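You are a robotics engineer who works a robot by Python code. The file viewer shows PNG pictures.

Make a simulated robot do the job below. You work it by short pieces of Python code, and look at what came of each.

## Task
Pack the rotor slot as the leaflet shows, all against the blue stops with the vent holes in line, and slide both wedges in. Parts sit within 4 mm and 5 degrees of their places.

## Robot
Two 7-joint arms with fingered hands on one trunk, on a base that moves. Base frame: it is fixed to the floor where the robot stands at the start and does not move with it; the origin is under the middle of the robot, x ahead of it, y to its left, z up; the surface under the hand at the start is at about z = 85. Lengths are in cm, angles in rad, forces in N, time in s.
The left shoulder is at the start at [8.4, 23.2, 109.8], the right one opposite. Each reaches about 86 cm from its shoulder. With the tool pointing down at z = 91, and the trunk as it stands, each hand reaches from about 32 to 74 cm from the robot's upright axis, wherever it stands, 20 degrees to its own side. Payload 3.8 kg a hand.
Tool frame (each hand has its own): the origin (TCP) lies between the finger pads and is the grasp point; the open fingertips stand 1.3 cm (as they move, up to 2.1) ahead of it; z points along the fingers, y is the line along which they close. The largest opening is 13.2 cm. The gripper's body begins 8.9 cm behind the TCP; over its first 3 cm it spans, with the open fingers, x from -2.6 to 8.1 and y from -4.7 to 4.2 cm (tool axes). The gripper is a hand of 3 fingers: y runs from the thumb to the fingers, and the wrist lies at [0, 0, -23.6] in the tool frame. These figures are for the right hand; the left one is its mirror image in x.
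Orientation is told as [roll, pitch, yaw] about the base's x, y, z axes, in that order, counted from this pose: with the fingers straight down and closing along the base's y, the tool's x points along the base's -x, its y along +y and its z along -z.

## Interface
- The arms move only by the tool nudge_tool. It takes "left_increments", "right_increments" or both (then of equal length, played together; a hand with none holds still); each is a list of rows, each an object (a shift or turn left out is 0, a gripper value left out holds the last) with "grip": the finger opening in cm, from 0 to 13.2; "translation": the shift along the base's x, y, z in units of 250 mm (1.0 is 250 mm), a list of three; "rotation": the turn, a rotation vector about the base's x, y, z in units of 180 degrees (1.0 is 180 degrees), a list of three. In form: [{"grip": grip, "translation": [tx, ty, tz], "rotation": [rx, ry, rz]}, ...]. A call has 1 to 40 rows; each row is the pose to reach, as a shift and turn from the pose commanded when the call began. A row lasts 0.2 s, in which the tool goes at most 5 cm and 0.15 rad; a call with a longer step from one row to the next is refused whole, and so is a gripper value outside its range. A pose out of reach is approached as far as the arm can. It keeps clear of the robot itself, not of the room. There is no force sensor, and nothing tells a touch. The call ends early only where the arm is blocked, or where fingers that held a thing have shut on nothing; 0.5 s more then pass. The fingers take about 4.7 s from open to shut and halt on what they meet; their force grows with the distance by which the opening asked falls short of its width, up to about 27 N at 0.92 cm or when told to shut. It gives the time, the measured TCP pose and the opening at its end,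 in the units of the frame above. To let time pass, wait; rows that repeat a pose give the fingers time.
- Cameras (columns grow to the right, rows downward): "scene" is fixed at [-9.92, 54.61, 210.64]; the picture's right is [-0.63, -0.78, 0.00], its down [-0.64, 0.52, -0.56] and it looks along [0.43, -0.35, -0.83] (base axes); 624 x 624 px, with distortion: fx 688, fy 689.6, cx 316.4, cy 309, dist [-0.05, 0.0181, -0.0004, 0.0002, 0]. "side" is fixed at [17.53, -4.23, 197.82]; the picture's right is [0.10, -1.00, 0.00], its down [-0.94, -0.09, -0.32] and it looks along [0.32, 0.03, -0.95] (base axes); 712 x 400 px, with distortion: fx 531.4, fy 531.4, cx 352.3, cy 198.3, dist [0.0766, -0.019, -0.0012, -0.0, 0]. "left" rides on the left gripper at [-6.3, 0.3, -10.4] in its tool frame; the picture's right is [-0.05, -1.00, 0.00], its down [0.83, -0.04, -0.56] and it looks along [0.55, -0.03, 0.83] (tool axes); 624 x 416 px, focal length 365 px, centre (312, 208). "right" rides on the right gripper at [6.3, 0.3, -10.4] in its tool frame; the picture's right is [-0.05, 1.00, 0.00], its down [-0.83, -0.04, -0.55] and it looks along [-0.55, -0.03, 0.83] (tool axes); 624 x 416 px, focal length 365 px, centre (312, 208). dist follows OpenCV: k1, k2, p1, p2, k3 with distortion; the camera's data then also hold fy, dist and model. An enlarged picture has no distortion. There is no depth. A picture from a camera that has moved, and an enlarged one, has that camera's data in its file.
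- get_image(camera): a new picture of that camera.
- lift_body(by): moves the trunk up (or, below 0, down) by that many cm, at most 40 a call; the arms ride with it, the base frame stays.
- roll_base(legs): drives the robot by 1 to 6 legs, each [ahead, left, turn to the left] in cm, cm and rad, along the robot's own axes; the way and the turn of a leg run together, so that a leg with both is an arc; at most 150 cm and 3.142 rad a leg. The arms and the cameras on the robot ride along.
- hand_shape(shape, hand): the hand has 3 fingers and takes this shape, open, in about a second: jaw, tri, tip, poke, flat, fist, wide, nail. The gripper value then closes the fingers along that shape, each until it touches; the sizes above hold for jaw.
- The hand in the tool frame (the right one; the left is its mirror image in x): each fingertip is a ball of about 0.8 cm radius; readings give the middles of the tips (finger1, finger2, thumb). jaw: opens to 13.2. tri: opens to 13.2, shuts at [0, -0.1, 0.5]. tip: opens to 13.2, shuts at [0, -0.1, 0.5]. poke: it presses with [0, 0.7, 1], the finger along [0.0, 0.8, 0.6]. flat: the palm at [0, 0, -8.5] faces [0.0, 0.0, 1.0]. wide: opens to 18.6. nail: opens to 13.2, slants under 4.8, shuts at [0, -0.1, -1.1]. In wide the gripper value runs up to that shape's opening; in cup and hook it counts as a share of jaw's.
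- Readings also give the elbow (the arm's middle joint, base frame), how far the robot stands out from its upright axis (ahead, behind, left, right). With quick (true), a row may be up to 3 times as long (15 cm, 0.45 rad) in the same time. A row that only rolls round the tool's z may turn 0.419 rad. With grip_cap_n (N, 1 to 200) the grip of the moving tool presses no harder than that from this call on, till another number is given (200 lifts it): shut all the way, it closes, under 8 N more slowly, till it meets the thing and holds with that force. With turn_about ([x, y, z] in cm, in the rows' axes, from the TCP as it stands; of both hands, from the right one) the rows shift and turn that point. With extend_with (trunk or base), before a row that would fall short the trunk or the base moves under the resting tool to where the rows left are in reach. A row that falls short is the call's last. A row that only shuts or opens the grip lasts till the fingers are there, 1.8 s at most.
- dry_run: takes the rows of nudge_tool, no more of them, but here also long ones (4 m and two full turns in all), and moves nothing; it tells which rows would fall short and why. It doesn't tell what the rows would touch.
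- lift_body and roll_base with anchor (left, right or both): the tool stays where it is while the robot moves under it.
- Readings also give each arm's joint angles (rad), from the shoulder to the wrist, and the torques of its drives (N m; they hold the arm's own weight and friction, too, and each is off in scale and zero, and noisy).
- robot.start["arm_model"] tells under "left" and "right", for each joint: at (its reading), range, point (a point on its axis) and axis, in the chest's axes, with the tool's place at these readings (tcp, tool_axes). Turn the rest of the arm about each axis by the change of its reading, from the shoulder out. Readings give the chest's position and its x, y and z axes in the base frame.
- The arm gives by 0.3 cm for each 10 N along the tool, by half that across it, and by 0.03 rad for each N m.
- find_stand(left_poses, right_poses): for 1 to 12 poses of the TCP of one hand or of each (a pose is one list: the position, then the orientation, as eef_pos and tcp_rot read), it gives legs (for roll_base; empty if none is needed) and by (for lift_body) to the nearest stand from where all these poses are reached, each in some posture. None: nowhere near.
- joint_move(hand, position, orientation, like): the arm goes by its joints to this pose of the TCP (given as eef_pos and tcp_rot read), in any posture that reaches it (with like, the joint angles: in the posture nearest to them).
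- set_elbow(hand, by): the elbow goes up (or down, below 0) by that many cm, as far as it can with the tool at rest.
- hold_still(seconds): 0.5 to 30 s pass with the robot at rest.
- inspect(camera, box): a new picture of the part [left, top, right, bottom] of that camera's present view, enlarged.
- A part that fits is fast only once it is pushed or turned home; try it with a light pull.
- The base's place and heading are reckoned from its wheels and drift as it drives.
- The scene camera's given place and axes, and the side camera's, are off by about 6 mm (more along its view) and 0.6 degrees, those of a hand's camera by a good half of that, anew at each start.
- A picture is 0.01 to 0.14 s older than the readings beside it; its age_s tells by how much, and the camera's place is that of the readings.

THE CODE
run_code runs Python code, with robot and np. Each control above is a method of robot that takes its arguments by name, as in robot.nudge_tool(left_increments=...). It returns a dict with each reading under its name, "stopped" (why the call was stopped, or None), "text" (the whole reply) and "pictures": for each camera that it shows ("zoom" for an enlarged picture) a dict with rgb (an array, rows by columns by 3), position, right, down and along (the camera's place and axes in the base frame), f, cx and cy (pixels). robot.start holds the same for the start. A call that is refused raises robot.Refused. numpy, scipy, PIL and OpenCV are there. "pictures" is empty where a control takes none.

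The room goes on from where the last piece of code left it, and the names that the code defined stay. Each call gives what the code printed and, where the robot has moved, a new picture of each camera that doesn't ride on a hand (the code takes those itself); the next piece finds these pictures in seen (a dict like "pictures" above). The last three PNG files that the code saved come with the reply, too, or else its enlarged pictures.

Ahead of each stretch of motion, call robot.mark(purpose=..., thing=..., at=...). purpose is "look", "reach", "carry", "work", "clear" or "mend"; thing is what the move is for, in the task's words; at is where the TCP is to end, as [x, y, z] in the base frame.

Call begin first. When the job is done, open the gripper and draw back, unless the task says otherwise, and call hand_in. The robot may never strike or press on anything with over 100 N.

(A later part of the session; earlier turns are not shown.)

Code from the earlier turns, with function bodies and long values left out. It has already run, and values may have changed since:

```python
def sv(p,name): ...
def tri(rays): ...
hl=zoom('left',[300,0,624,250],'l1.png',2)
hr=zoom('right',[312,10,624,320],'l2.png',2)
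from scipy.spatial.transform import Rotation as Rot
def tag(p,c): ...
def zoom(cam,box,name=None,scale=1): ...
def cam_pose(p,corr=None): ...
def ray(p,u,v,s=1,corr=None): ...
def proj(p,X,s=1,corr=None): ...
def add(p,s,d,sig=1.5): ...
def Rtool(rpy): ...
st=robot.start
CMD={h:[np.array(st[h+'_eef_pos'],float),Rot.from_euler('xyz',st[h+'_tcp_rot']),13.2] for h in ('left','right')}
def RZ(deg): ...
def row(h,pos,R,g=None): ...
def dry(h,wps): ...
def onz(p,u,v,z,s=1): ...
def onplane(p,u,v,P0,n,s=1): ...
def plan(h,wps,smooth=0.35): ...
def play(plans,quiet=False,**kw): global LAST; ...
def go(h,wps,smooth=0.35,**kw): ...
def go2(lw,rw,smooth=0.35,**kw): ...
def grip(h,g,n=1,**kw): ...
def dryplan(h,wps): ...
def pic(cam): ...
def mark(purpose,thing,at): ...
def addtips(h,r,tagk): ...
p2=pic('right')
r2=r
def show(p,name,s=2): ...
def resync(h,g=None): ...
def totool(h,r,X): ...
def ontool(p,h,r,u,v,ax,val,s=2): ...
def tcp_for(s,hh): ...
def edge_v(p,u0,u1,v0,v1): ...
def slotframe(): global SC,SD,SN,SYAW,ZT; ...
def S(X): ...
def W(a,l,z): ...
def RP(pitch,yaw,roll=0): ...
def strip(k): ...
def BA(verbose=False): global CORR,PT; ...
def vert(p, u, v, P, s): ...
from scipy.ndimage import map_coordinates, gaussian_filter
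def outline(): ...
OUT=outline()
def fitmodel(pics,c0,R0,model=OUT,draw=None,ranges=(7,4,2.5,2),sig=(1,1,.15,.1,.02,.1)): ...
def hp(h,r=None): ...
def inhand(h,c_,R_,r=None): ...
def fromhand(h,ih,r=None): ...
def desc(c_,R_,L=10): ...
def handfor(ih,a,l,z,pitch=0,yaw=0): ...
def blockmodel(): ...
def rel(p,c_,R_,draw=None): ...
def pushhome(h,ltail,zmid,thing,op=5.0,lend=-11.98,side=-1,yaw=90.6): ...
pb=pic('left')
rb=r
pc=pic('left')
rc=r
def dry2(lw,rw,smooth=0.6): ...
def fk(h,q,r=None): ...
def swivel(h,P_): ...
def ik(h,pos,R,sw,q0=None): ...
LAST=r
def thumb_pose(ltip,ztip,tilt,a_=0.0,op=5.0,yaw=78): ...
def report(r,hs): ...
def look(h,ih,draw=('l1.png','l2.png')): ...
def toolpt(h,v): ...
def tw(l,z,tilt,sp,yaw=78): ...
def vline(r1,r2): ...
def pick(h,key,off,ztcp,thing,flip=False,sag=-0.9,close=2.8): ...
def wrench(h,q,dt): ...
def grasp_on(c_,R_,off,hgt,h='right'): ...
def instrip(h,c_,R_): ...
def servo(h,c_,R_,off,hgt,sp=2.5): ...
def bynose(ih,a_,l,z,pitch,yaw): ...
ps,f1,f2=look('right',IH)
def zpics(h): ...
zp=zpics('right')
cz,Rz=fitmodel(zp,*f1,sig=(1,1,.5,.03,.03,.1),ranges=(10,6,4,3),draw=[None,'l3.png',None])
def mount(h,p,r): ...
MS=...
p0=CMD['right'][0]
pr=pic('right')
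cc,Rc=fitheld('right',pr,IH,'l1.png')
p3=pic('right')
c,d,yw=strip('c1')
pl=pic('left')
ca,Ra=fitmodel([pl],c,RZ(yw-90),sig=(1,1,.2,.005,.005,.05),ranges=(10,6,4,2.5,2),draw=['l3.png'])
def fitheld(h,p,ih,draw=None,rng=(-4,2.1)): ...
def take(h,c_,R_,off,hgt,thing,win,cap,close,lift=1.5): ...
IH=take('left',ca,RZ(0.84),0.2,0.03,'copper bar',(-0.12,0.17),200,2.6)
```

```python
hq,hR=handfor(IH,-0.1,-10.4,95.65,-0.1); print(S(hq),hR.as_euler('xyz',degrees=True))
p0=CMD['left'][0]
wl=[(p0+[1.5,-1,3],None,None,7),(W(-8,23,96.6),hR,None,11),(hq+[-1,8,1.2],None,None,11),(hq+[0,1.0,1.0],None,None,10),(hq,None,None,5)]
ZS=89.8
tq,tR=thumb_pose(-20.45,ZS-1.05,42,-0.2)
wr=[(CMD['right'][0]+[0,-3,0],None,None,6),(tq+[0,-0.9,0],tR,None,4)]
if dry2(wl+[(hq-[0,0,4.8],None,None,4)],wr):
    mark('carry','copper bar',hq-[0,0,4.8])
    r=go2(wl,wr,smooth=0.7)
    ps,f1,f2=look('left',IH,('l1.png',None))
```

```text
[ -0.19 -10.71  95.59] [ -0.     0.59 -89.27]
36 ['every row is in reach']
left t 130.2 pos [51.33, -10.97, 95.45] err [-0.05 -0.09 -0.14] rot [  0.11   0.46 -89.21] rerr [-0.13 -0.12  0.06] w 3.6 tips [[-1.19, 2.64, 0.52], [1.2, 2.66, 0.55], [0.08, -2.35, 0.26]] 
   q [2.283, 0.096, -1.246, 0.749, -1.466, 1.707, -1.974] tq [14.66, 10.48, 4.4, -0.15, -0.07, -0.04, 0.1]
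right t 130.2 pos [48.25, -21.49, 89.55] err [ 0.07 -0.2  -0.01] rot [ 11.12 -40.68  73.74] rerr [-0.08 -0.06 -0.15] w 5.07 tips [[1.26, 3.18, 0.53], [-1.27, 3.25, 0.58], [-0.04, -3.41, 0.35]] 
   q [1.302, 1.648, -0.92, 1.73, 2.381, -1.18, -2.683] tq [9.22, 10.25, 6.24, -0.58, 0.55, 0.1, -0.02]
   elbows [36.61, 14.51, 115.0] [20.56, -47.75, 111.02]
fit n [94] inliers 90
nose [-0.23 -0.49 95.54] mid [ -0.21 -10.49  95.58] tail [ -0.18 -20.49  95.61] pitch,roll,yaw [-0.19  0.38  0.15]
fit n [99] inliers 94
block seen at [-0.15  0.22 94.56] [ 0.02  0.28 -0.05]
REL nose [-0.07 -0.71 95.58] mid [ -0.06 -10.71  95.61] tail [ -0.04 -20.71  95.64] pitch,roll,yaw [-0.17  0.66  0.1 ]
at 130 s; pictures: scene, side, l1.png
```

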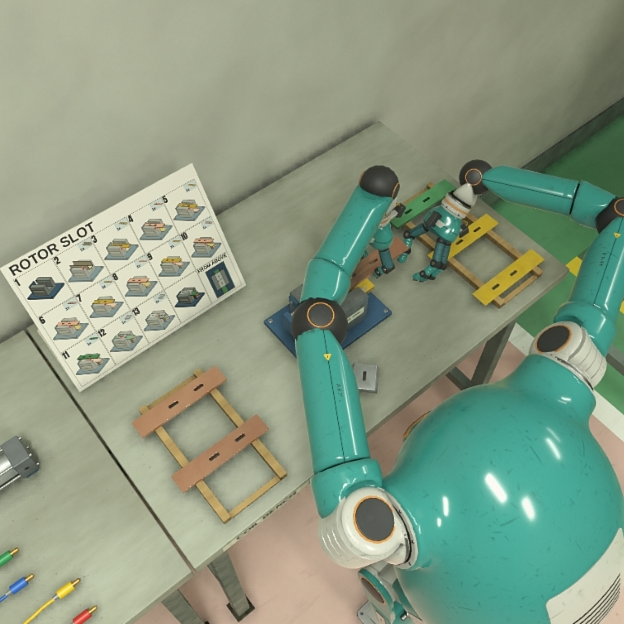

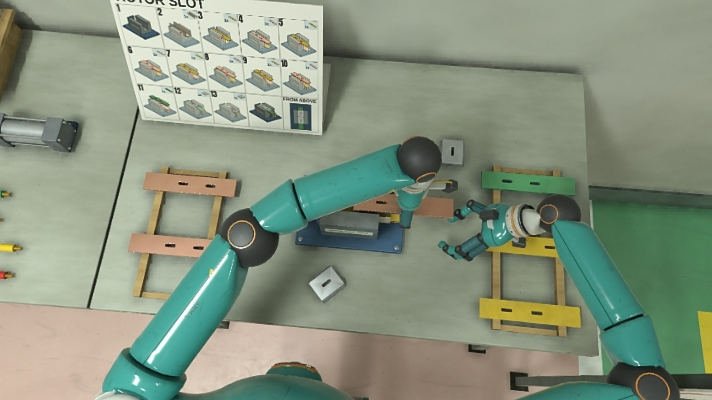

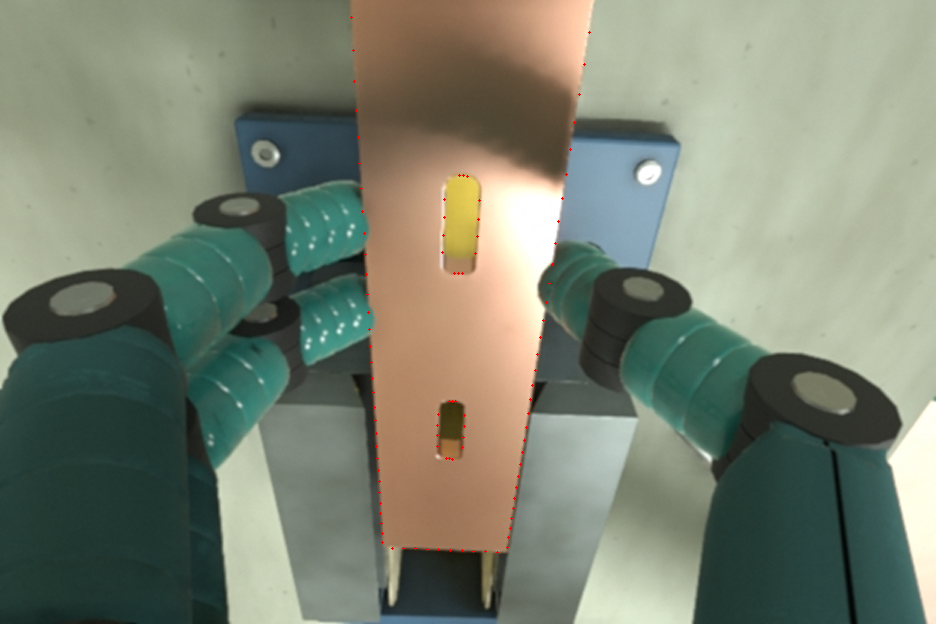

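```python
p0=CMD['left'][0]
r=go2([(p0+[0.0,0.2,-1.8],None,None,4),(p0+[0.0,0.2,-3.3],None,None,2.5),(p0+[-0.03,0.25,-4.95],None,None,3.5)],[(tq,None,None,0.7)],smooth=0.4)
pl=pic('left'); cc,Rc=fitheld('left',pl,IH,'l1.png'); desc(cc,Rc); print(S(toolpt('right',[0,-3.39,0.4])))
zoom('right',[190,170,370,290],'l2.png',1.2);
```

```text
left t 132.6 pos [51.42, -10.81, 90.53] err [ 0.07 -0.18 -0.11] rot [  0.11   0.46 -89.21] rerr [-0.13 -0.12  0.06] w 3.6 tips [[-1.19, 2.64, 0.52], [1.2, 2.66, 0.55], [0.08, -2.35, 0.26]] 
   q [2.197, 0.108, -1.285, 0.829, -1.501, 1.634, -1.937] tq [14.52, 8.51, 4.83, -0.97, 0.07, -0.1, 0.01]
right t 132.6 pos [48.17, -20.51, 89.55] err [-0.01 -0.12 -0.01] rot [ 11.12 -40.68  73.74] rerr [-0.08 -0.06 -0.15] w 5.07 tips [[1.26, 3.18, 0.53], [-1.27, 3.25, 0.58], [-0.04, -3.41, 0.35]] 
   q [1.307, 1.637, -0.916, 1.749, 2.367, -1.164, -2.655] tq [9.16, 10.38, 6.0, -0.74, 0.54, 0.06, -0.04]
   elbows [37.76, 15.45, 112.34] [20.82, -47.18, 110.62]
fit n [93] inliers 92
nose [-0.1  -0.24 90.54] mid [ -0.09 -10.24  90.6 ] tail [ -0.07 -20.24  90.67] pitch,roll,yaw [-0.36  0.39  0.1 ]
[ -0.22 -20.59  88.76]
at 133 s; pictures: scene, side, l1.png, l2.png
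```

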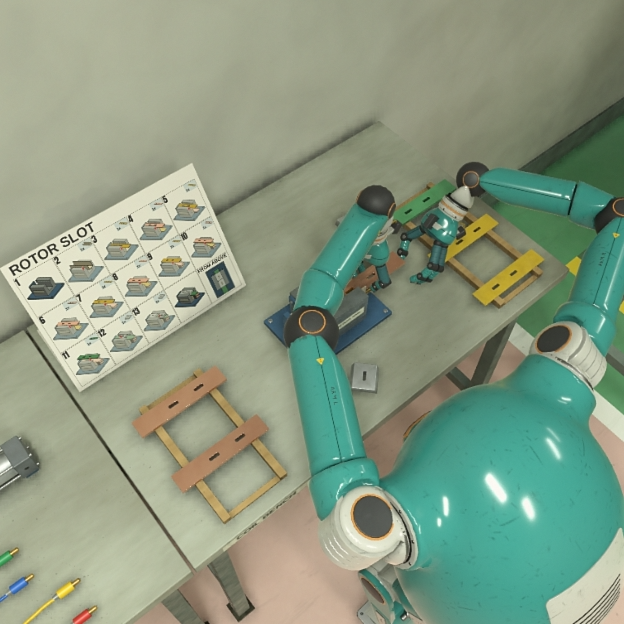

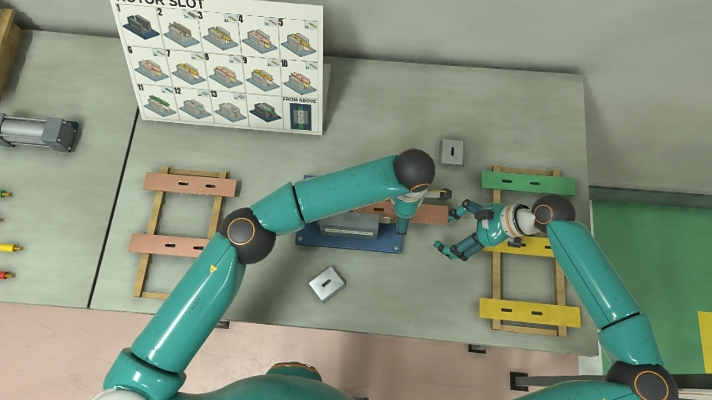

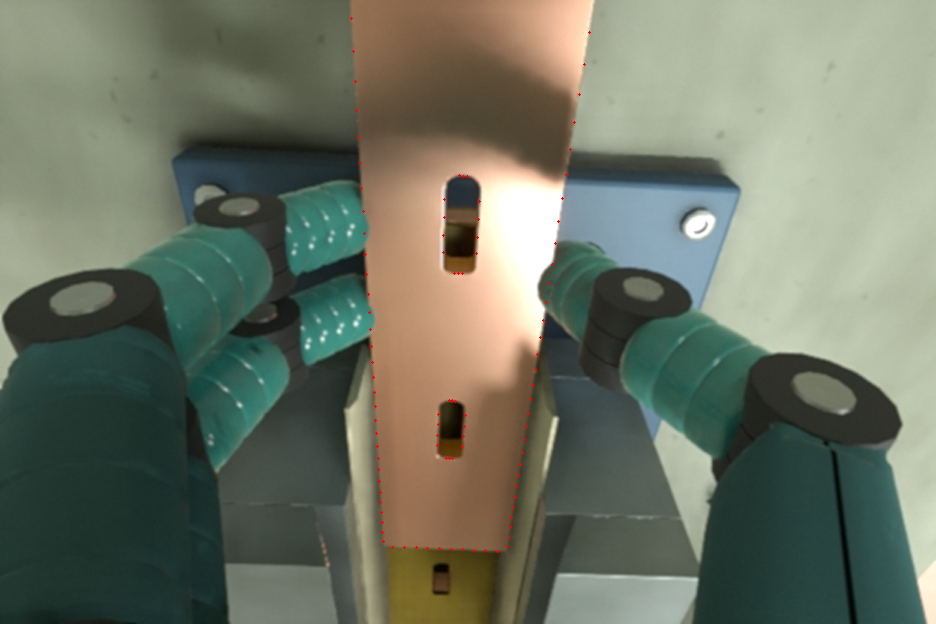

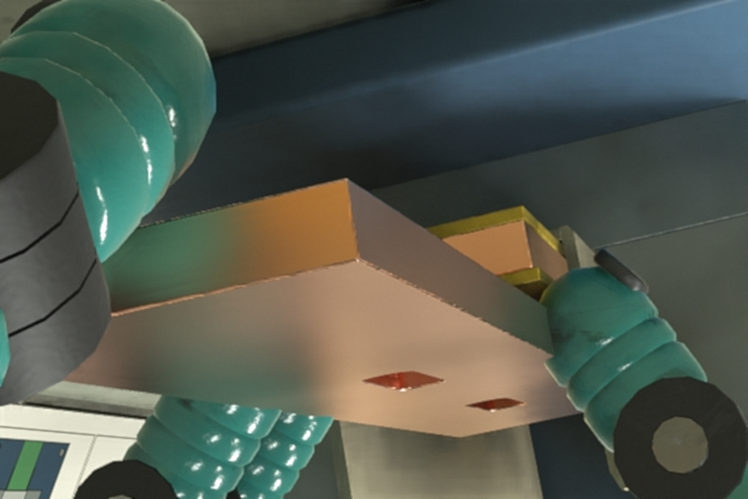

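```python
def release_and_push(nextkey,ZS,flip=True,wl=None):
    p0=CMD['left'][0]
    if wl is None:
        c,d,yw=strip(nextkey); g=c+[-0.12,0.18,0]+0.2*d
        wl=[(p0+[0,0,97.4-p0[2]],None,None,12),(W(-1.5,0,98.5),-62,None,16),((g[0]+1,g[1]-3,95),72,5.0,18),((g[0],g[1],92.5),yw,None,14),((g[0],g[1],90.2),None,None,8)]
    wr=[tw(-20.2,ZS-1.0,42,0.6),tw(-18,ZS-1.0,40,4),tw(-12.9,ZS+0.45,15,4),tw(-11.98,ZS+0.45,15,2)]
    assert dry2(wl,wr,0.3)
    mark('work','copper bar',wr[-1][0])
    grip('left',5.1,quiet=True)
    r=go2(wl,wr,smooth=0.3); print(S(toolpt('right',[0,-3.39,0.4])))
    zoom('right',[170,140,410,300],'l1.png',1.2); zoom('side',[295,165,415,232],'l2.png',1.5)
release_and_push('c2',89.8)
show(pic('left'),'l3.png',1)
```

```text
29 ['left hand would fall short: row 28, 29 (row 28: joint 6, 7 at its end (1 is at the shoulder); short by 0.5 cm and 2.199 rad; another posture of the arm reaches the last pose; with extend_with the robot looks for a place from which the rows are in reach)']
Traceback (most recent call last):
  File "code72", line 13, in <module>
    release_and_push('c2',89.8)
    ~~~~~~~~~~~~~~~~^^^^^^^^^^^
  File "code72", line 8, in release_and_push
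    assert dry2(wl,wr,0.3)
           ~~~~^^^^^^^^^^^
AssertionError
at 133 s; pictures: scene, side
```

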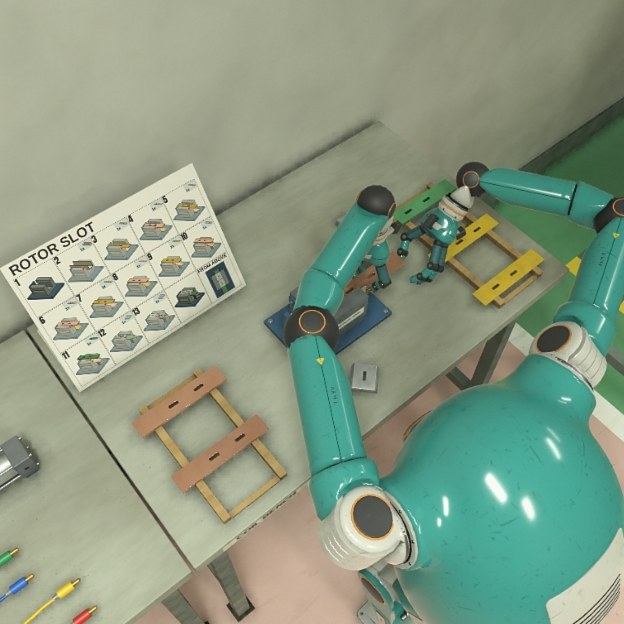

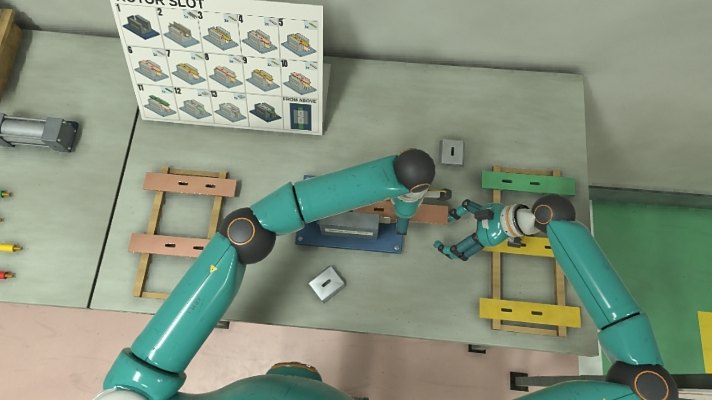

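```python
def left_to(nextkey):
    p0=CMD['left'][0]; c,d,yw=strip(nextkey); g=c+[-0.12,0.18,0]+0.2*d
    return [(p0+[0,0,97.4-p0[2]],None,None,12),(W(-1.5,0,98.5),-62,None,16),((g[0]+1,g[1]-3,95),72,5.0,18),((g[0],g[1],92.5),84,None,14),((g[0],g[1],90.2),88.5,None,8)]
release_and_push('c2',89.8,wl=left_to('c2'))
show(pic('left'),'l3.png',1)
```

```text
28 ['every row is in reach']
left t 139.9 pos [39.69, 35.88, 90.19] err [-0.16 -0.08 -0.01] rot [-0.17 -0.06 88.46] rerr [ 0.05 -0.17 -0.04] w 4.96 tips [[-1.25, 3.3, 0.51], [1.21, 3.23, 0.59], [0.02, -3.37, 0.44]] 
   q [1.89, 1.709, -1.33, 2.251, -1.356, 1.454, 0.946] tq [5.98, 3.97, 4.53, -2.02, -0.04, -0.01, 0.0]
right t 139.9 pos [48.06, -11.62, 90.98] err [-0.   -0.04  0.13] rot [  3.44 -14.55  77.18] rerr [-0.06  0.07 -0.37] w 5.04 tips [[1.26, 3.18, 0.53], [-1.27, 3.25, 0.58], [-0.04, -3.41, 0.35]] 
   q [1.731, 1.344, -1.059, 1.941, 1.826, -1.424, -1.916] tq [12.52, 3.61, 6.11, -0.14, 0.47, 0.5, -0.12]
   elbows [20.63, 58.8, 116.75] [30.06, -41.42, 111.58]
[ -0.22 -12.04  90.4 ]
at 140 s; pictures: scene, side, l1.png, l2.png, l3.png
```

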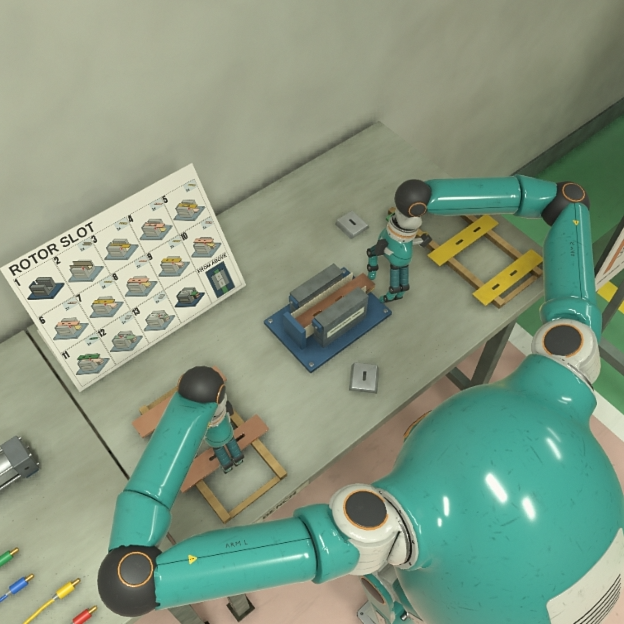

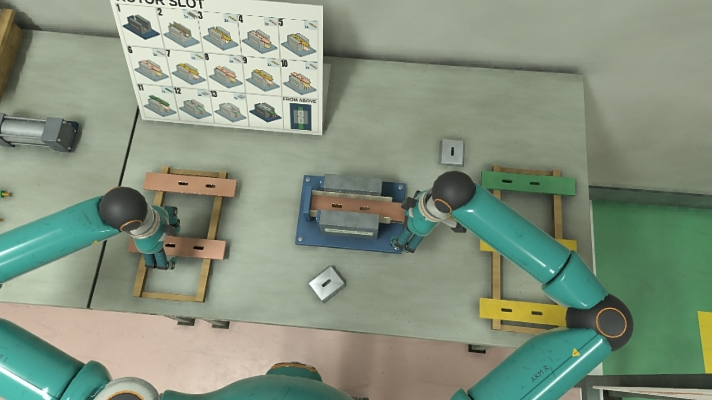

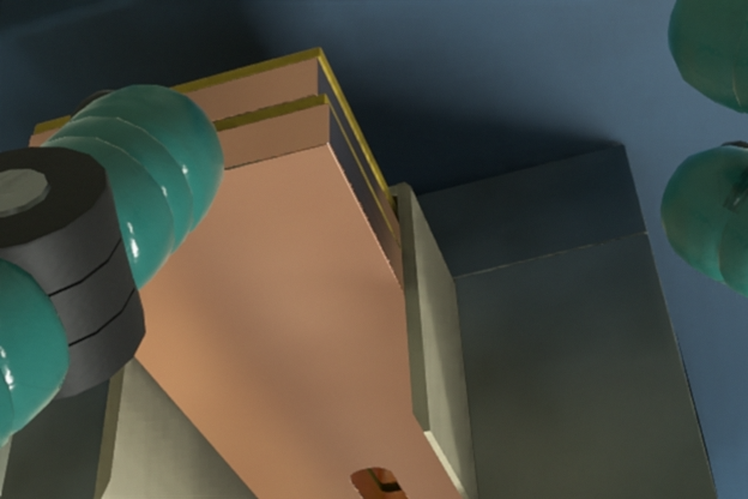

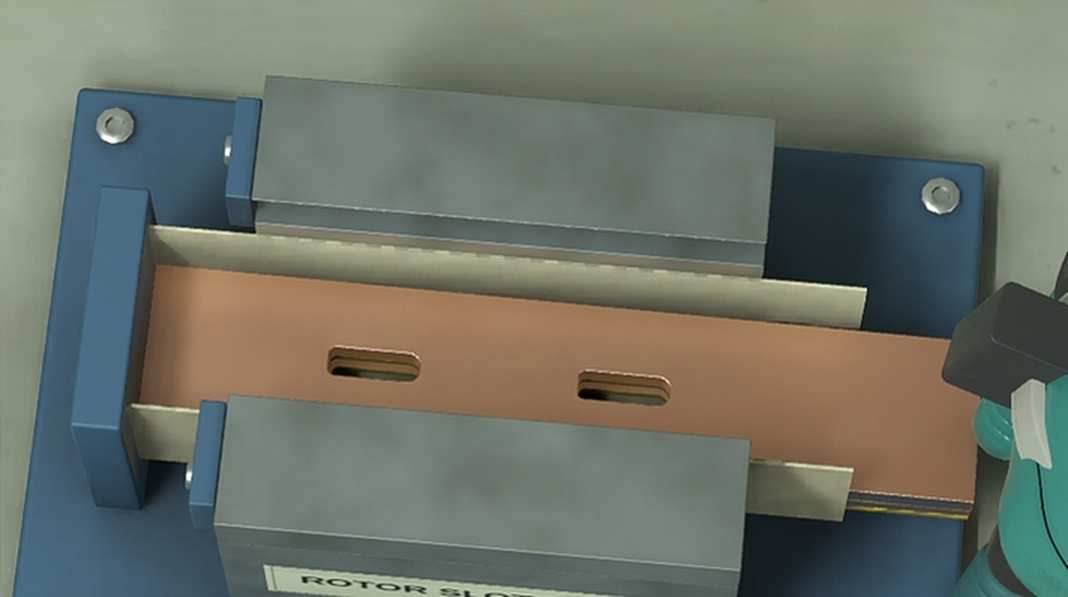

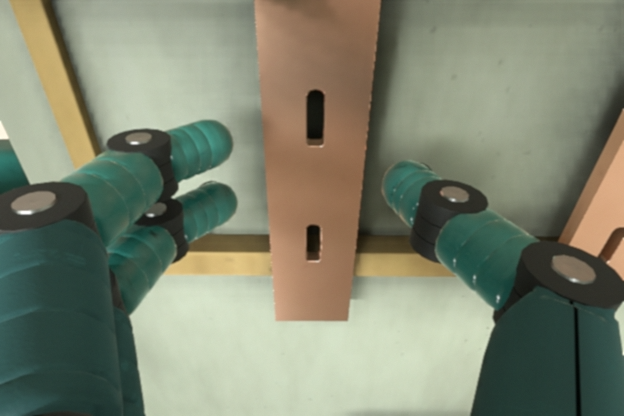

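```python
c,d,yw=strip('y1'); g=c-3.15*d
wr=[(W(-4.3,-15,91.8),RP(8,82),None,10),((g[0]+2,g[1]+5,93.5),yw,5.0,18),((g[0],g[1],92),None,None,14),((g[0],g[1],89.4),None,None,8)]
dryplan('right',wr+[((g[0],g[1],87.2),None,None,8)])
mark('reach','yellow strip',(g[0],g[1],87.2))
r=go('right',wr,smooth=0.45)
ca,Ra=fitmodel([pic('right')],c,RZ(yw-90),sig=(1,1,.2,.005,.005,.05),ranges=(10,6,4,2.5,2),draw=['l2.png']); print(ca,ca-c,Ra.as_rotvec(degrees=True))
assert np.linalg.norm(ca-c)<0.6
IH=take('right',ca,Ra,3.15,0.36,'yellow strip',(0.29,0.44),18,3.0)
```

```text
16 every row is in reach
right t 143.1 pos [34.0, -41.56, 89.55] err [ 0.02 -0.02  0.15] rot [-0.17 -0.17 90.7 ] rerr [ 0.17 -0.17 -0.05] w 5.03 tips [[1.26, 3.18, 0.53], [-1.27, 3.25, 0.58], [-0.04, -3.41, 0.35]] 
   q [1.545, 2.218, -1.286, 2.121, 1.89, -1.271, -2.869] tq [3.07, 6.24, 5.29, -1.65, -0.08, -0.07, -0.02]
   elbows [20.51, 58.69, 116.75] [5.69, -47.07, 120.79]
fit n [113] inliers 118
[ 34.01 -38.48  86.86] [ 0.07 -0.09 -0.03] [-0.13 -0.    0.76]
right t 144.4 pos [34.1, -41.52, 87.25] err [0.05 0.11 0.02] rot [ 0.11  0.23 90.64] rerr [-0.1   0.12 -0.12] w 4.91 tips [[1.26, 3.18, 0.53], [-1.25, 3.16, 0.55], [-0.03, -3.27, 0.42]] 
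   q [1.511, 2.19, -1.318, 2.128, 1.848, -1.215, -2.845] tq [3.31, 7.05, 5.6, -2.12, -0.08, -0.17, 0.0]
   elbows [20.51, 58.69, 116.75] [6.54, -46.82, 120.74]
fit n [113] inliers 117
tcp,tips in strip frame [ 0.01 -3.01  0.3 ] [-3.18 -4.26 -0.22] [-3.15 -1.75 -0.24] [ 3.28 -2.99 -0.12]
right t 145.7 pos [34.16, -41.64, 87.34] err [ 0.11 -0.01  0.11] rot [ 0.06  0.23 90.53] rerr [-0.09  0.06 -0.23] w 3.57 tips [[1.23, 2.44, 0.53], [-1.23, 2.58, 0.5], [0.0, -2.63, 0.36]] 
   q [1.513, 2.192, -1.316, 2.128, 1.848, -1.215, -2.847] tq [3.71, 7.03, 4.66, -1.25, 0.05, -0.21, -0.05]
   elbows [20.74, 58.97, 117.0] [6.59, -47.38, 120.82]
fit n [106] inliers 110
tcp,tips in strip frame [ 0.14 -3.11  0.43] [-2.3  -4.32 -0.14] [-2.42 -1.86 -0.12] [ 2.78 -3.14  0.11]
F [ 1.49 -0.96  2.29  0.08  0.26 -0.05]
right t 147.2 pos [34.08, -41.7, 88.81] err [ 0.03 -0.07  0.08] rot [ 0.11  0.23 90.53] rerr [-0.1   0.12 -0.23] w 2.99 tips [[1.23, 2.15, 0.51], [-1.19, 2.16, 0.5], [-0.02, -2.26, 0.29]] 
   q [1.525, 2.208, -1.288, 2.122, 1.874, -1.257, -2.859] tq [3.76, 6.96, 5.28, -2.32, -0.01, -0.09, -0.05]
   elbows [20.74, 58.97, 117.0] [5.78, -47.2, 120.8]
fit n [37] inliers 41
tcp,tips in strip frame [ 0.13 -2.93 -0.11] [-2.03 -4.14 -0.66] [-2.01 -1.72 -0.65] [ 2.39 -2.93 -0.37]
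in hand [2.93 0.15 0.12] [  0.08   0.92 -89.46]
at 147 s; pictures: scene, side, l2.png, l1.png
```

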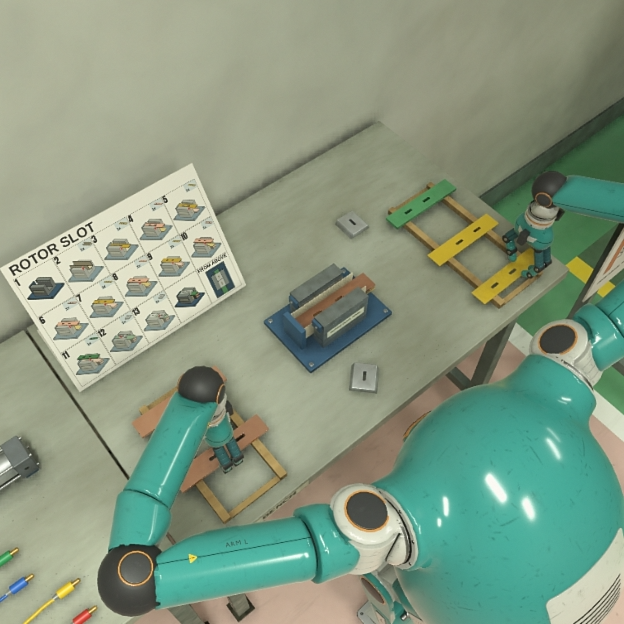

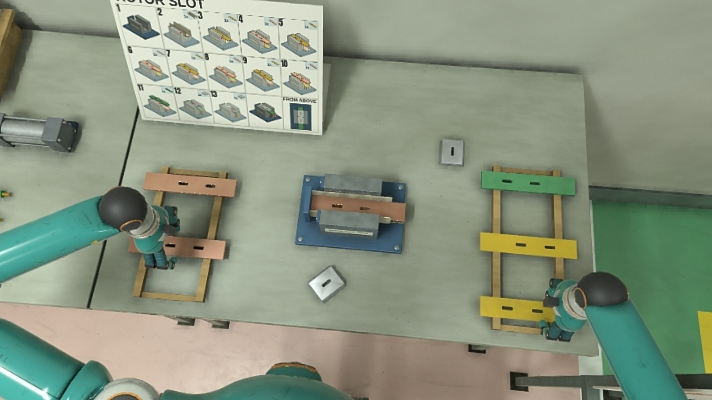

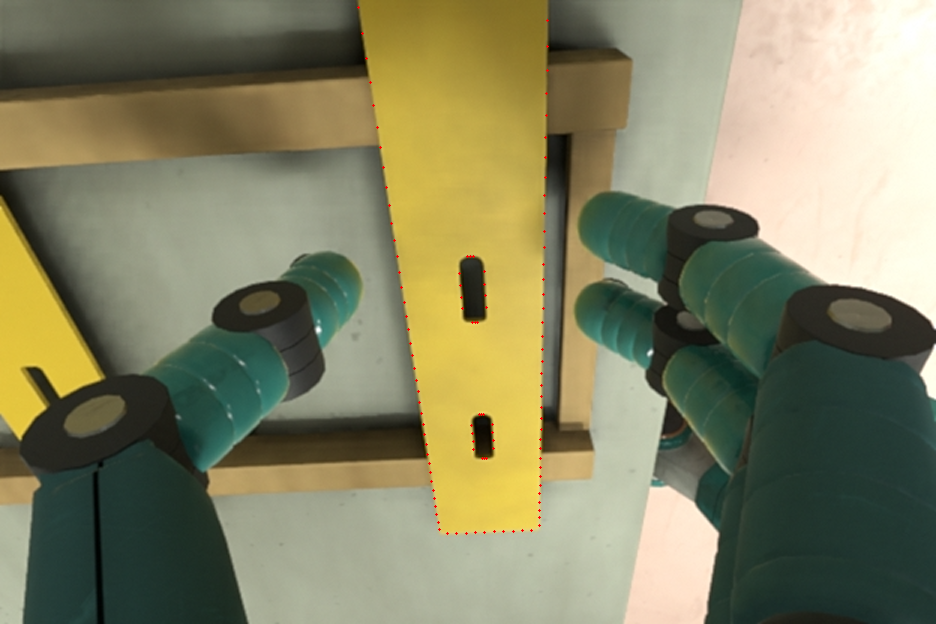

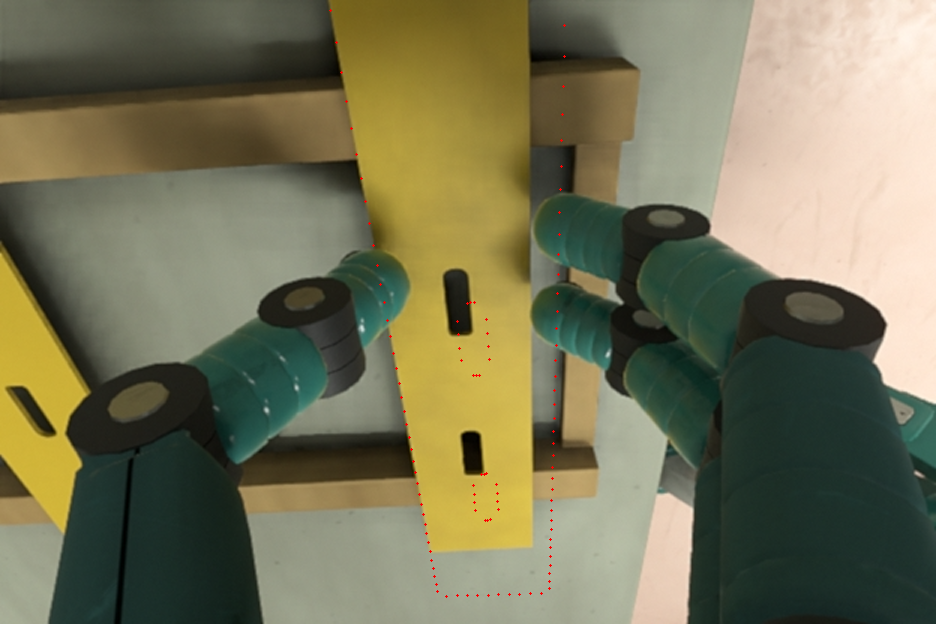

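```python
def outline2():
    P=[];N=[]
    for l in np.linspace(-9.7,9.7,130):
        for s_ in (-1,1): P.append((2*s_,l,0)); N.append((s_,0,0))
    m=np.abs(OUT[1][:,1])>0
    return np.r_[P,OUT[0][m]],np.r_[N,OUT[1][m]]
OUT2=outline2()
def zfit(h,c_,R_,sig=(1,1,.5,.004,.005,.1),zp_=None):
    return fitmodel(zp_ or zpics(h),c_,R_,OUT2,sig=sig,ranges=(8,4,3))
# reference: the good grip, from its stored pictures
c_,R_=zfit('right',cz,Rz,(1,1,.5,.03,.03,.1),zp); m=MS['right'][2]
Rt=np.array([zp[0]['right'],zp[0]['down'],zp[0]['along']]).T@m[1].T; print('good grip',R_.inv().apply(np.array(zp[0]['position'])-Rt@m[0]-c_))
c1,R1=fitmodel([pic('right')],ca+[0.45,0,0],Ra,sig=(1,1,.2,.004,.005,.05),ranges=(10,6,4,2.5,2),draw=['l2.png']); print(c1,R1.as_rotvec(degrees=True)); instrip('right',c1,R1)
c2,R2=zfit('right',c1,R1); print(c2,R2.as_rotvec(degrees=True)); instrip('right',c2,R2)
c3,R3=zfit('right',c1,R1,(1,1,.5,.03,.03,.1)); print(c3,R3.as_rotvec(degrees=True)); instrip('right',c3,R3);
```

```text
fit n [51, 65, 124] inliers 236
good grip [ 0.03 -2.93  0.14]
fit n [107] inliers 110
[ 34.31 -38.6   86.99] [ 0.06 -0.15  1.14]
tcp,tips in strip frame [-0.28 -3.09  1.83] [-2.45 -4.3   1.33] [-2.43 -1.88  1.33] [ 1.97 -3.1   1.53]
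fit n [58, 82, 109] inliers 245
[ 34.31 -38.6   86.97] [ 0.13 -0.14  1.12]
tcp,tips in strip frame [-0.28 -3.09  1.85] [-2.45 -4.3   1.35] [-2.43 -1.88  1.35] [ 1.98 -3.1   1.55]
fit n [58, 82, 109] inliers 244
[ 34.31 -38.6   86.97] [ 0.13 -0.09  1.12]
tcp,tips in strip frame [-0.29 -3.09  1.85] [-2.45 -4.3   1.35] [-2.43 -1.88  1.35] [ 1.97 -3.1   1.55]
at 147 s; pictures: l2.png
```

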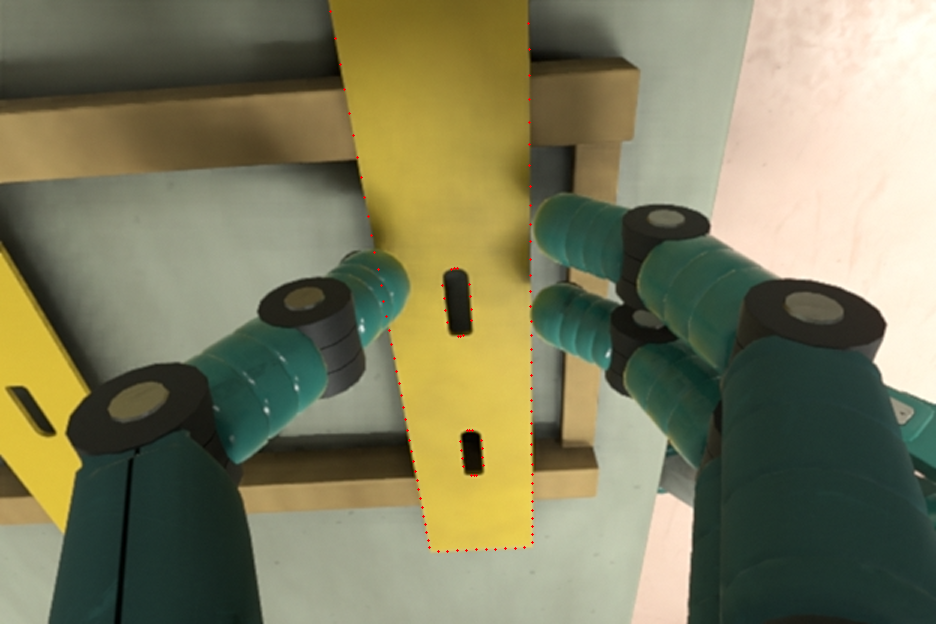

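```python
def take(h,c_,R_,off,hgt,thing,win,cap,close,lift=1.5,roll=0,purpose='reach'):
    gq,_=grasp_on(c_,R_,off,hgt,h); _,gR=grasp_on(c_,R_*Rot.from_rotvec([0,np.radians(roll),0]),off,hgt,h); mark(purpose,thing,gq)
    r=go(h,[(gq+[0,0,1.4],gR,4.85,5),(gq,None,None,3.5)],smooth=0.3)
    for k in range(3):
        c_,R_=fitmodel([pic(h)],c_,R_,sig=(1,1,.5,.004,.005,.1)); T=instrip(h,c_,R_)
        if win[0]<T[0,2]<win[1] and abs(T[0,1]+off)<0.25 and abs(T[0,0])<0.3: break
        assert k<2
        r=go(h,[(CMD[h][0]+R_.apply(np.array([0,-off,hgt])-T[0])*0.7,None,None,2)],smooth=0.1)
    r0=r; r=grip(h,close,2,grip_cap_n=cap)
    c_,R_=fitmodel([pic(h)],c_,R_,sig=(1,1,.5,.02,.02,.1)); T=instrip(h,c_,R_)
    zoom(h,[208,115,416,254],'l3.png',1.2)
    F=wrench(h,r[h+'_joint angles'],np.array(r[h+'_joint torques'])-r0[h+'_joint torques']); print('F',F)
    ih=inhand(h,c_,R_); globals()['IH0']=ih
    assert 3.5<r[h+'_gripper_width']<3.9 and F[2]<4
    mark('carry',thing,W(0,-12,92))
    r=go(h,[(CMD[h][0]+[0,0,lift],None,None,3)],smooth=0.45)
    c_,R_=fitheld(h,pic(h),ih,'l1.png'); instrip(h,c_,R_); ih=inhand(h,c_,R_); print('in hand',ih[0],ih[1].as_euler('xyz',degrees=True))
    return ih
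IH=take('right',c2-[0.05,0,0.05],R2,3.1,0.29,'yellow strip',(0.22,0.35),18,3.0,roll=2.3,purpose='mend')
```

```text
right t 149.2 pos [34.32, -41.73, 87.28] err [ 0.   -0.03  0.08] rot [ 2.01 -0.17 90.93] rerr [ 0.05 -0.15 -0.19] w 4.72 tips [[1.23, 3.22, 0.58], [-1.27, 3.21, 0.57], [-0.04, -3.31, 0.38]] 
   q [1.501, 2.161, -1.302, 2.086, 1.871, -1.255, -2.869] tq [3.96, 7.82, 5.09, -1.45, 0.0, -0.04, -0.04]
   elbows [20.74, 58.97, 117.0] [7.39, -47.2, 120.19]
fit n [114] inliers 118
tcp,tips in strip frame [-0.11 -3.15  0.34] [-3.35 -4.36 -0.12] [-3.33 -1.86 -0.1 ] [ 3.19 -3.12 -0.16]
right t 150.5 pos [34.32, -41.74, 87.29] err [ 0.   -0.04  0.09] rot [ 2.01 -0.17 90.93] rerr [ 0.05 -0.15 -0.19] w 3.58 tips [[1.16, 2.54, 0.56], [-1.16, 2.49, 0.53], [0.03, -2.56, 0.37]] 
   q [1.501, 2.162, -1.302, 2.087, 1.869, -1.255, -2.869] tq [4.13, 7.14, 5.35, -1.79, 0.01, -0.11, -0.06]
   elbows [20.74, 58.97, 117.0] [7.39, -47.2, 120.19]
fit n [107] inliers 113
tcp,tips in strip frame [ 0.04 -3.16  0.27] [-2.52 -4.32 -0.19] [-2.47 -2.   -0.14] [ 2.59 -3.19 -0.21]
F [-1.07  0.22 -0.74 -0.05 -0.3  -0.02]
right t 151.7 pos [34.32, -41.87, 88.77] err [ 0.   -0.17  0.07] rot [ 2.01 -0.17 90.93] rerr [ 0.05 -0.15 -0.19] w 2.51 tips [[1.24, 1.89, 0.41], [-1.22, 1.95, 0.57], [-0.04, -1.88, 0.36]] 
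   q [1.515, 2.175, -1.272, 2.08, 1.894, -1.297, -2.878] tq [4.28, 7.37, 5.31, -2.13, 0.04, -0.14, -0.08]
STOPPED stopped in row 5 (right hand): the held thing left the tool; the commanded pose is now the measured one time_s: 151.7
left_eef_pos: [39.71, 35.9, 90.2]
left_tcp_rot: [-0.004, -0.001, 1.543]
left_gripper_width: 4.96
left_shape: jaw
left_fingertips: [[-1.25, 3.3, 0.51], [1.21, 3.23, 0.59], [0.02, -3.37, 0.44]]
left_joint angles: [1.946, 1.712, -1.391, 2.251, -1.353, 1.443, 0.942]
left_joint torques: [5.97, 4.19, 5.04, -1.78, 0.07, -0.01, 0.04]
left_elbow: [20.74, 58.97, 117.0]
right_eef_pos: [34.32, -41.87, 88.77]
right_tcp_rot: [0.035, -0.003, 1.587]
right_gripper_width: 2.51
right_shape: jaw
right_fingertips: [[1.24, 1.89, 0.41], [-1.22, 1.95, 0.57], [-0.04, -1.88, 0.36]]
right_joint angles: [1.515, 2.175, -1.272, 2.08, 1.894, -1.297, -2.878]
right_joint torques: [4.28, 7.37, 5.31, -2.13, 0.04, -0.14, -0.08]
right_elbow: [6.94, -47.49, 120.46]
right joints allow a turn about the tool's z of: [5.934, 0.0]
trunk travel left (down, up): [-38.2, 10.0]
robot x, y, heading: [0.13, 6.13, -0.003]
stands out: [46.9, 28.0, 59.8, 60.7]
chest position: [4.01, 6.32, 108.21]
chest axes: [[0.8983, 0.0013, -0.4393], [-0.0014, 1.0, 0.0], [0.4393, 0.0006, 0.8983]]
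stopped in row 5 (right hand): the held thing left the tool; the commanded pose is now the measured one
   elbows [20.74, 58.97, 117.0] [6.94, -47.49, 120.46]
Traceback (most recent call last):
  File "code76", line 20, in <module>
    IH=take('right',c2-[0.05,0,0.05],R2,3.1,0.29,'yellow strip',(0.22,0.35),18,3.0,roll=2.3,purpose='mend')
  File "code76", line 17, in take
    r=go(h,[(CMD[h][0]+[0,0,lift],None,None,3)],smooth=0.45)
  File "code12", line 48, in go
    def go(h,wps,smooth=0.35,**kw): return play({h:plan(h,wps,smooth)},**kw)
                                           ~~~~^^^^^^^^^^^^^^^^^^^^^^^^^^^^^
  File "code12", line 46, in play
    if r['stopped']: raise RuntimeError('stopped')
                     ^^^^^^^^^^^^^^^^^^^^^^^^^^^^^
RuntimeError: stopped
at 152 s; pictures: scene, side, l3.png
```

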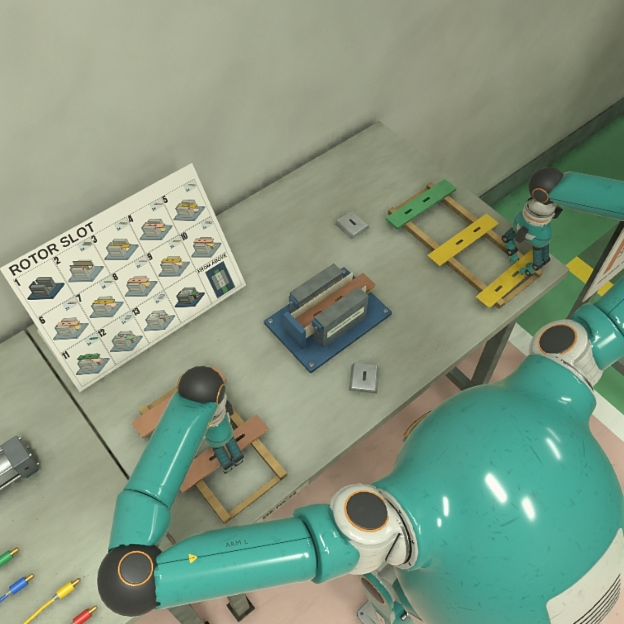

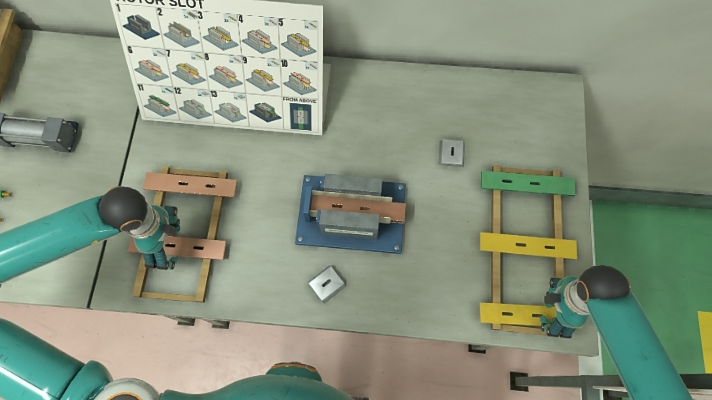

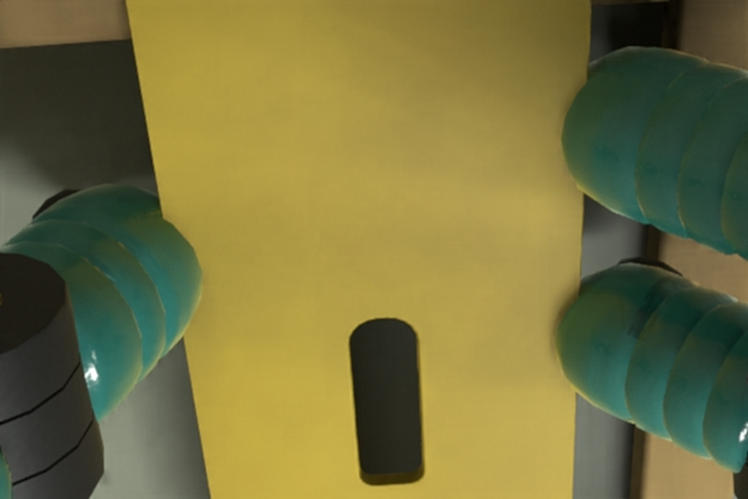

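```python
resync('right',3.0)
pr=pic('right')
c1,R1=fitmodel([pr],c2-[1.3,0,0],RZ(0.5),sig=(1,1,.2,.004,.005,.05),ranges=(14,10,6,4,2.5,2)); print(c1,R1.as_rotvec(degrees=True))
c2,R2=zfit('right',c1,R1); instrip('right',c2,R2)
zs1=zoom('scene',[468,232,553,317]); zs2=zoom('side',[470,280,590,347])
c3,R3=fitmodel([zs1,zs2],c2,R2,sig=(1,1,.5,.002,.002,.05),draw=['l1.png',None]); print(c3,R3.as_rotvec(degrees=True))
zt=zoom('right',[232,115,412,235],'l2.png',2)
zs3=zoom('scene',[498,238,542,282],'l3.png',1.5)
print([proj(zt,toolpt('right',t),2) for t in LAST['right_fingertips']],[proj(zs3,toolpt('right',t)+c3-c2,1.5) for t in LAST['right_fingertips']])
```

```text
fit n [99] inliers 105
[ 33.48 -38.55  86.91] [-0.01 -0.02  3.28]
fit n [57, 61, 109] inliers 228
tcp,tips in strip frame [ 0.65 -3.38  1.89] [-1.31 -4.54  1.54] [-1.27 -2.08  1.39] [ 2.51 -3.41  1.46]
fit n [105, 93] inliers 188
[ 33.42 -38.5   86.92] [ 0.12 -0.15  3.24]
[array([952.9 , 236.98]), array([946.93, 643.44]), array([201.25, 516.02])] [array([683.81, 593.33]), array([532.74, 723.89]), array([331.36, 443.44])]
at 152 s; pictures: l1.png, l2.png, l3.png
```

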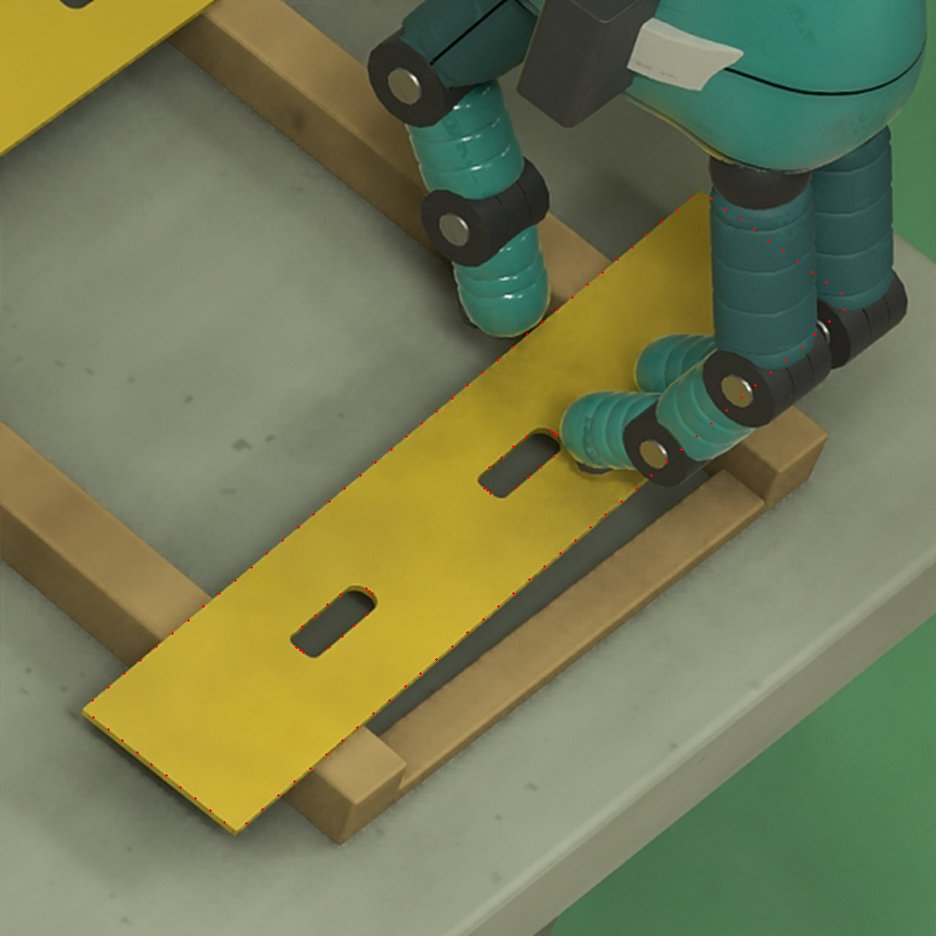

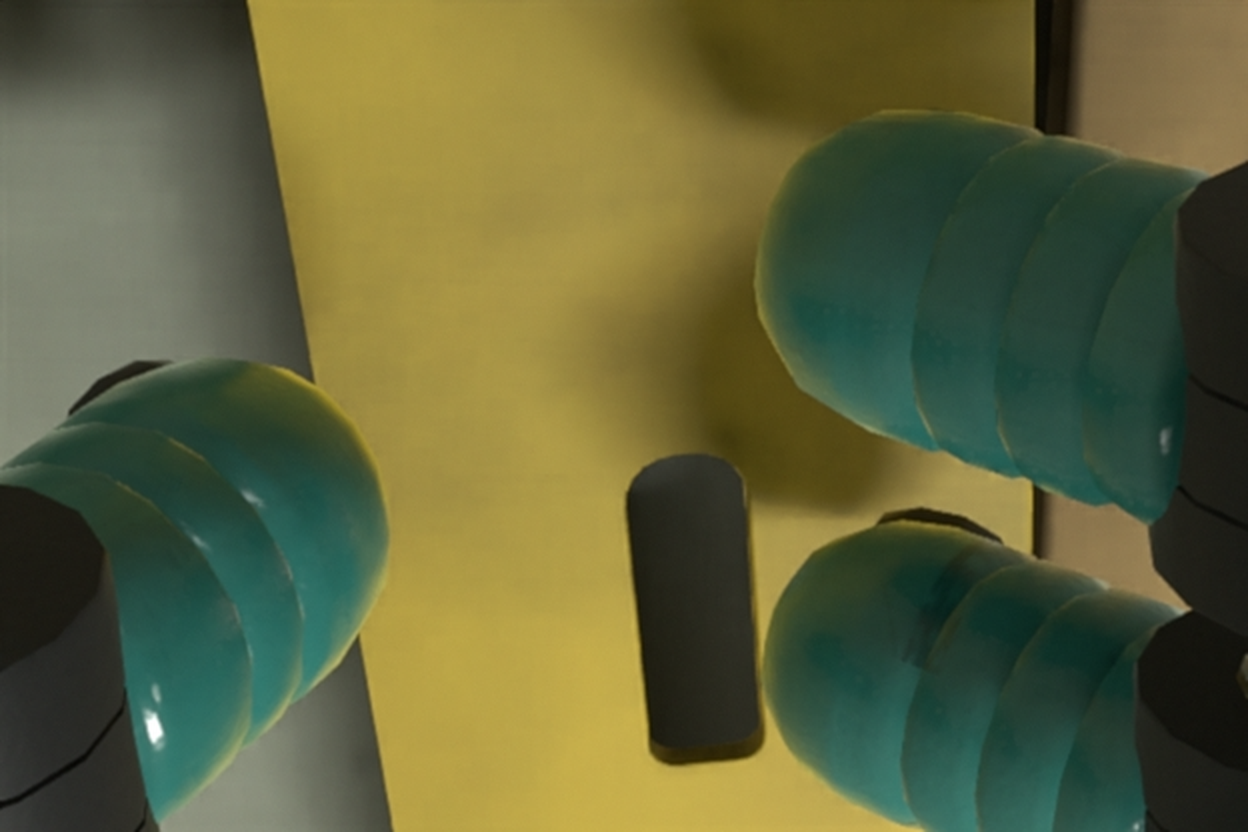

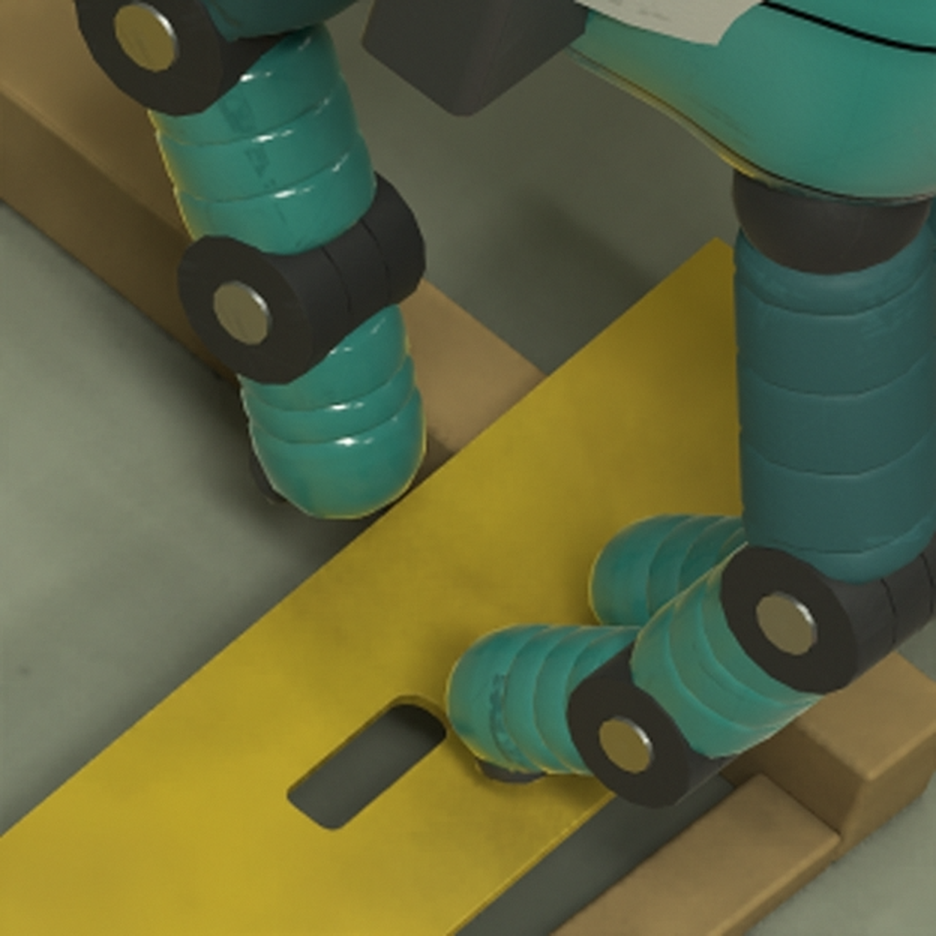

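```python
def rayin(p,u,v,s,c_,R_):
    o,d=ray(p,u,v,s); return R_.inv().apply(o-c_),R_.inv().apply(d)
c4,R4=fitmodel([zs1],c3,R3,OUT2,sig=(1,1,.001,.001,.001,.05),ranges=(3,2,1.5)); print(c4-c3)
for a_,b_ in (((917,272),(665,589)),((916,673),(522,699)),((222,527),(339,435))):
    print(tri([rayin(zt,*a_,2,c2,R2),rayin(zs3,*b_,1.5,c3,R3)]))
print('hole centre',tri([rayin(zt,696,609,2,c2,R2),rayin(zs3,366,762,1.5,c3,R3)]))
print('hole end',tri([rayin(zt,707,763,2,c2,R2),rayin(zs3,305,816,1.5,c3,R3)]))
print(mount('right',zt,LAST)[0])
```

```text
fit n [243] inliers 208
[-0.   -0.01 -0.  ]
(array([-1.13, -4.4 ,  1.59]), [0.008620973215514187, 0.008620973215513776])
(array([-1.06, -2.07,  1.62]), [0.006957616937972097, 0.006957616937969583])
(array([ 2.44, -3.42,  1.62]), [0.04311608960586225, 0.04311608960586454])
hole centre (array([ 0.01, -1.49, -0.06]), [0.026307189716561628, 0.02630718971656323])
hole end (array([ 0.  , -0.39,  0.  ]), [0.0002818947171374524, 0.00028189471713445315])
[  6.27   0.28 -10.26]
at 152 s; pictures: none, as the robot has not moved
```

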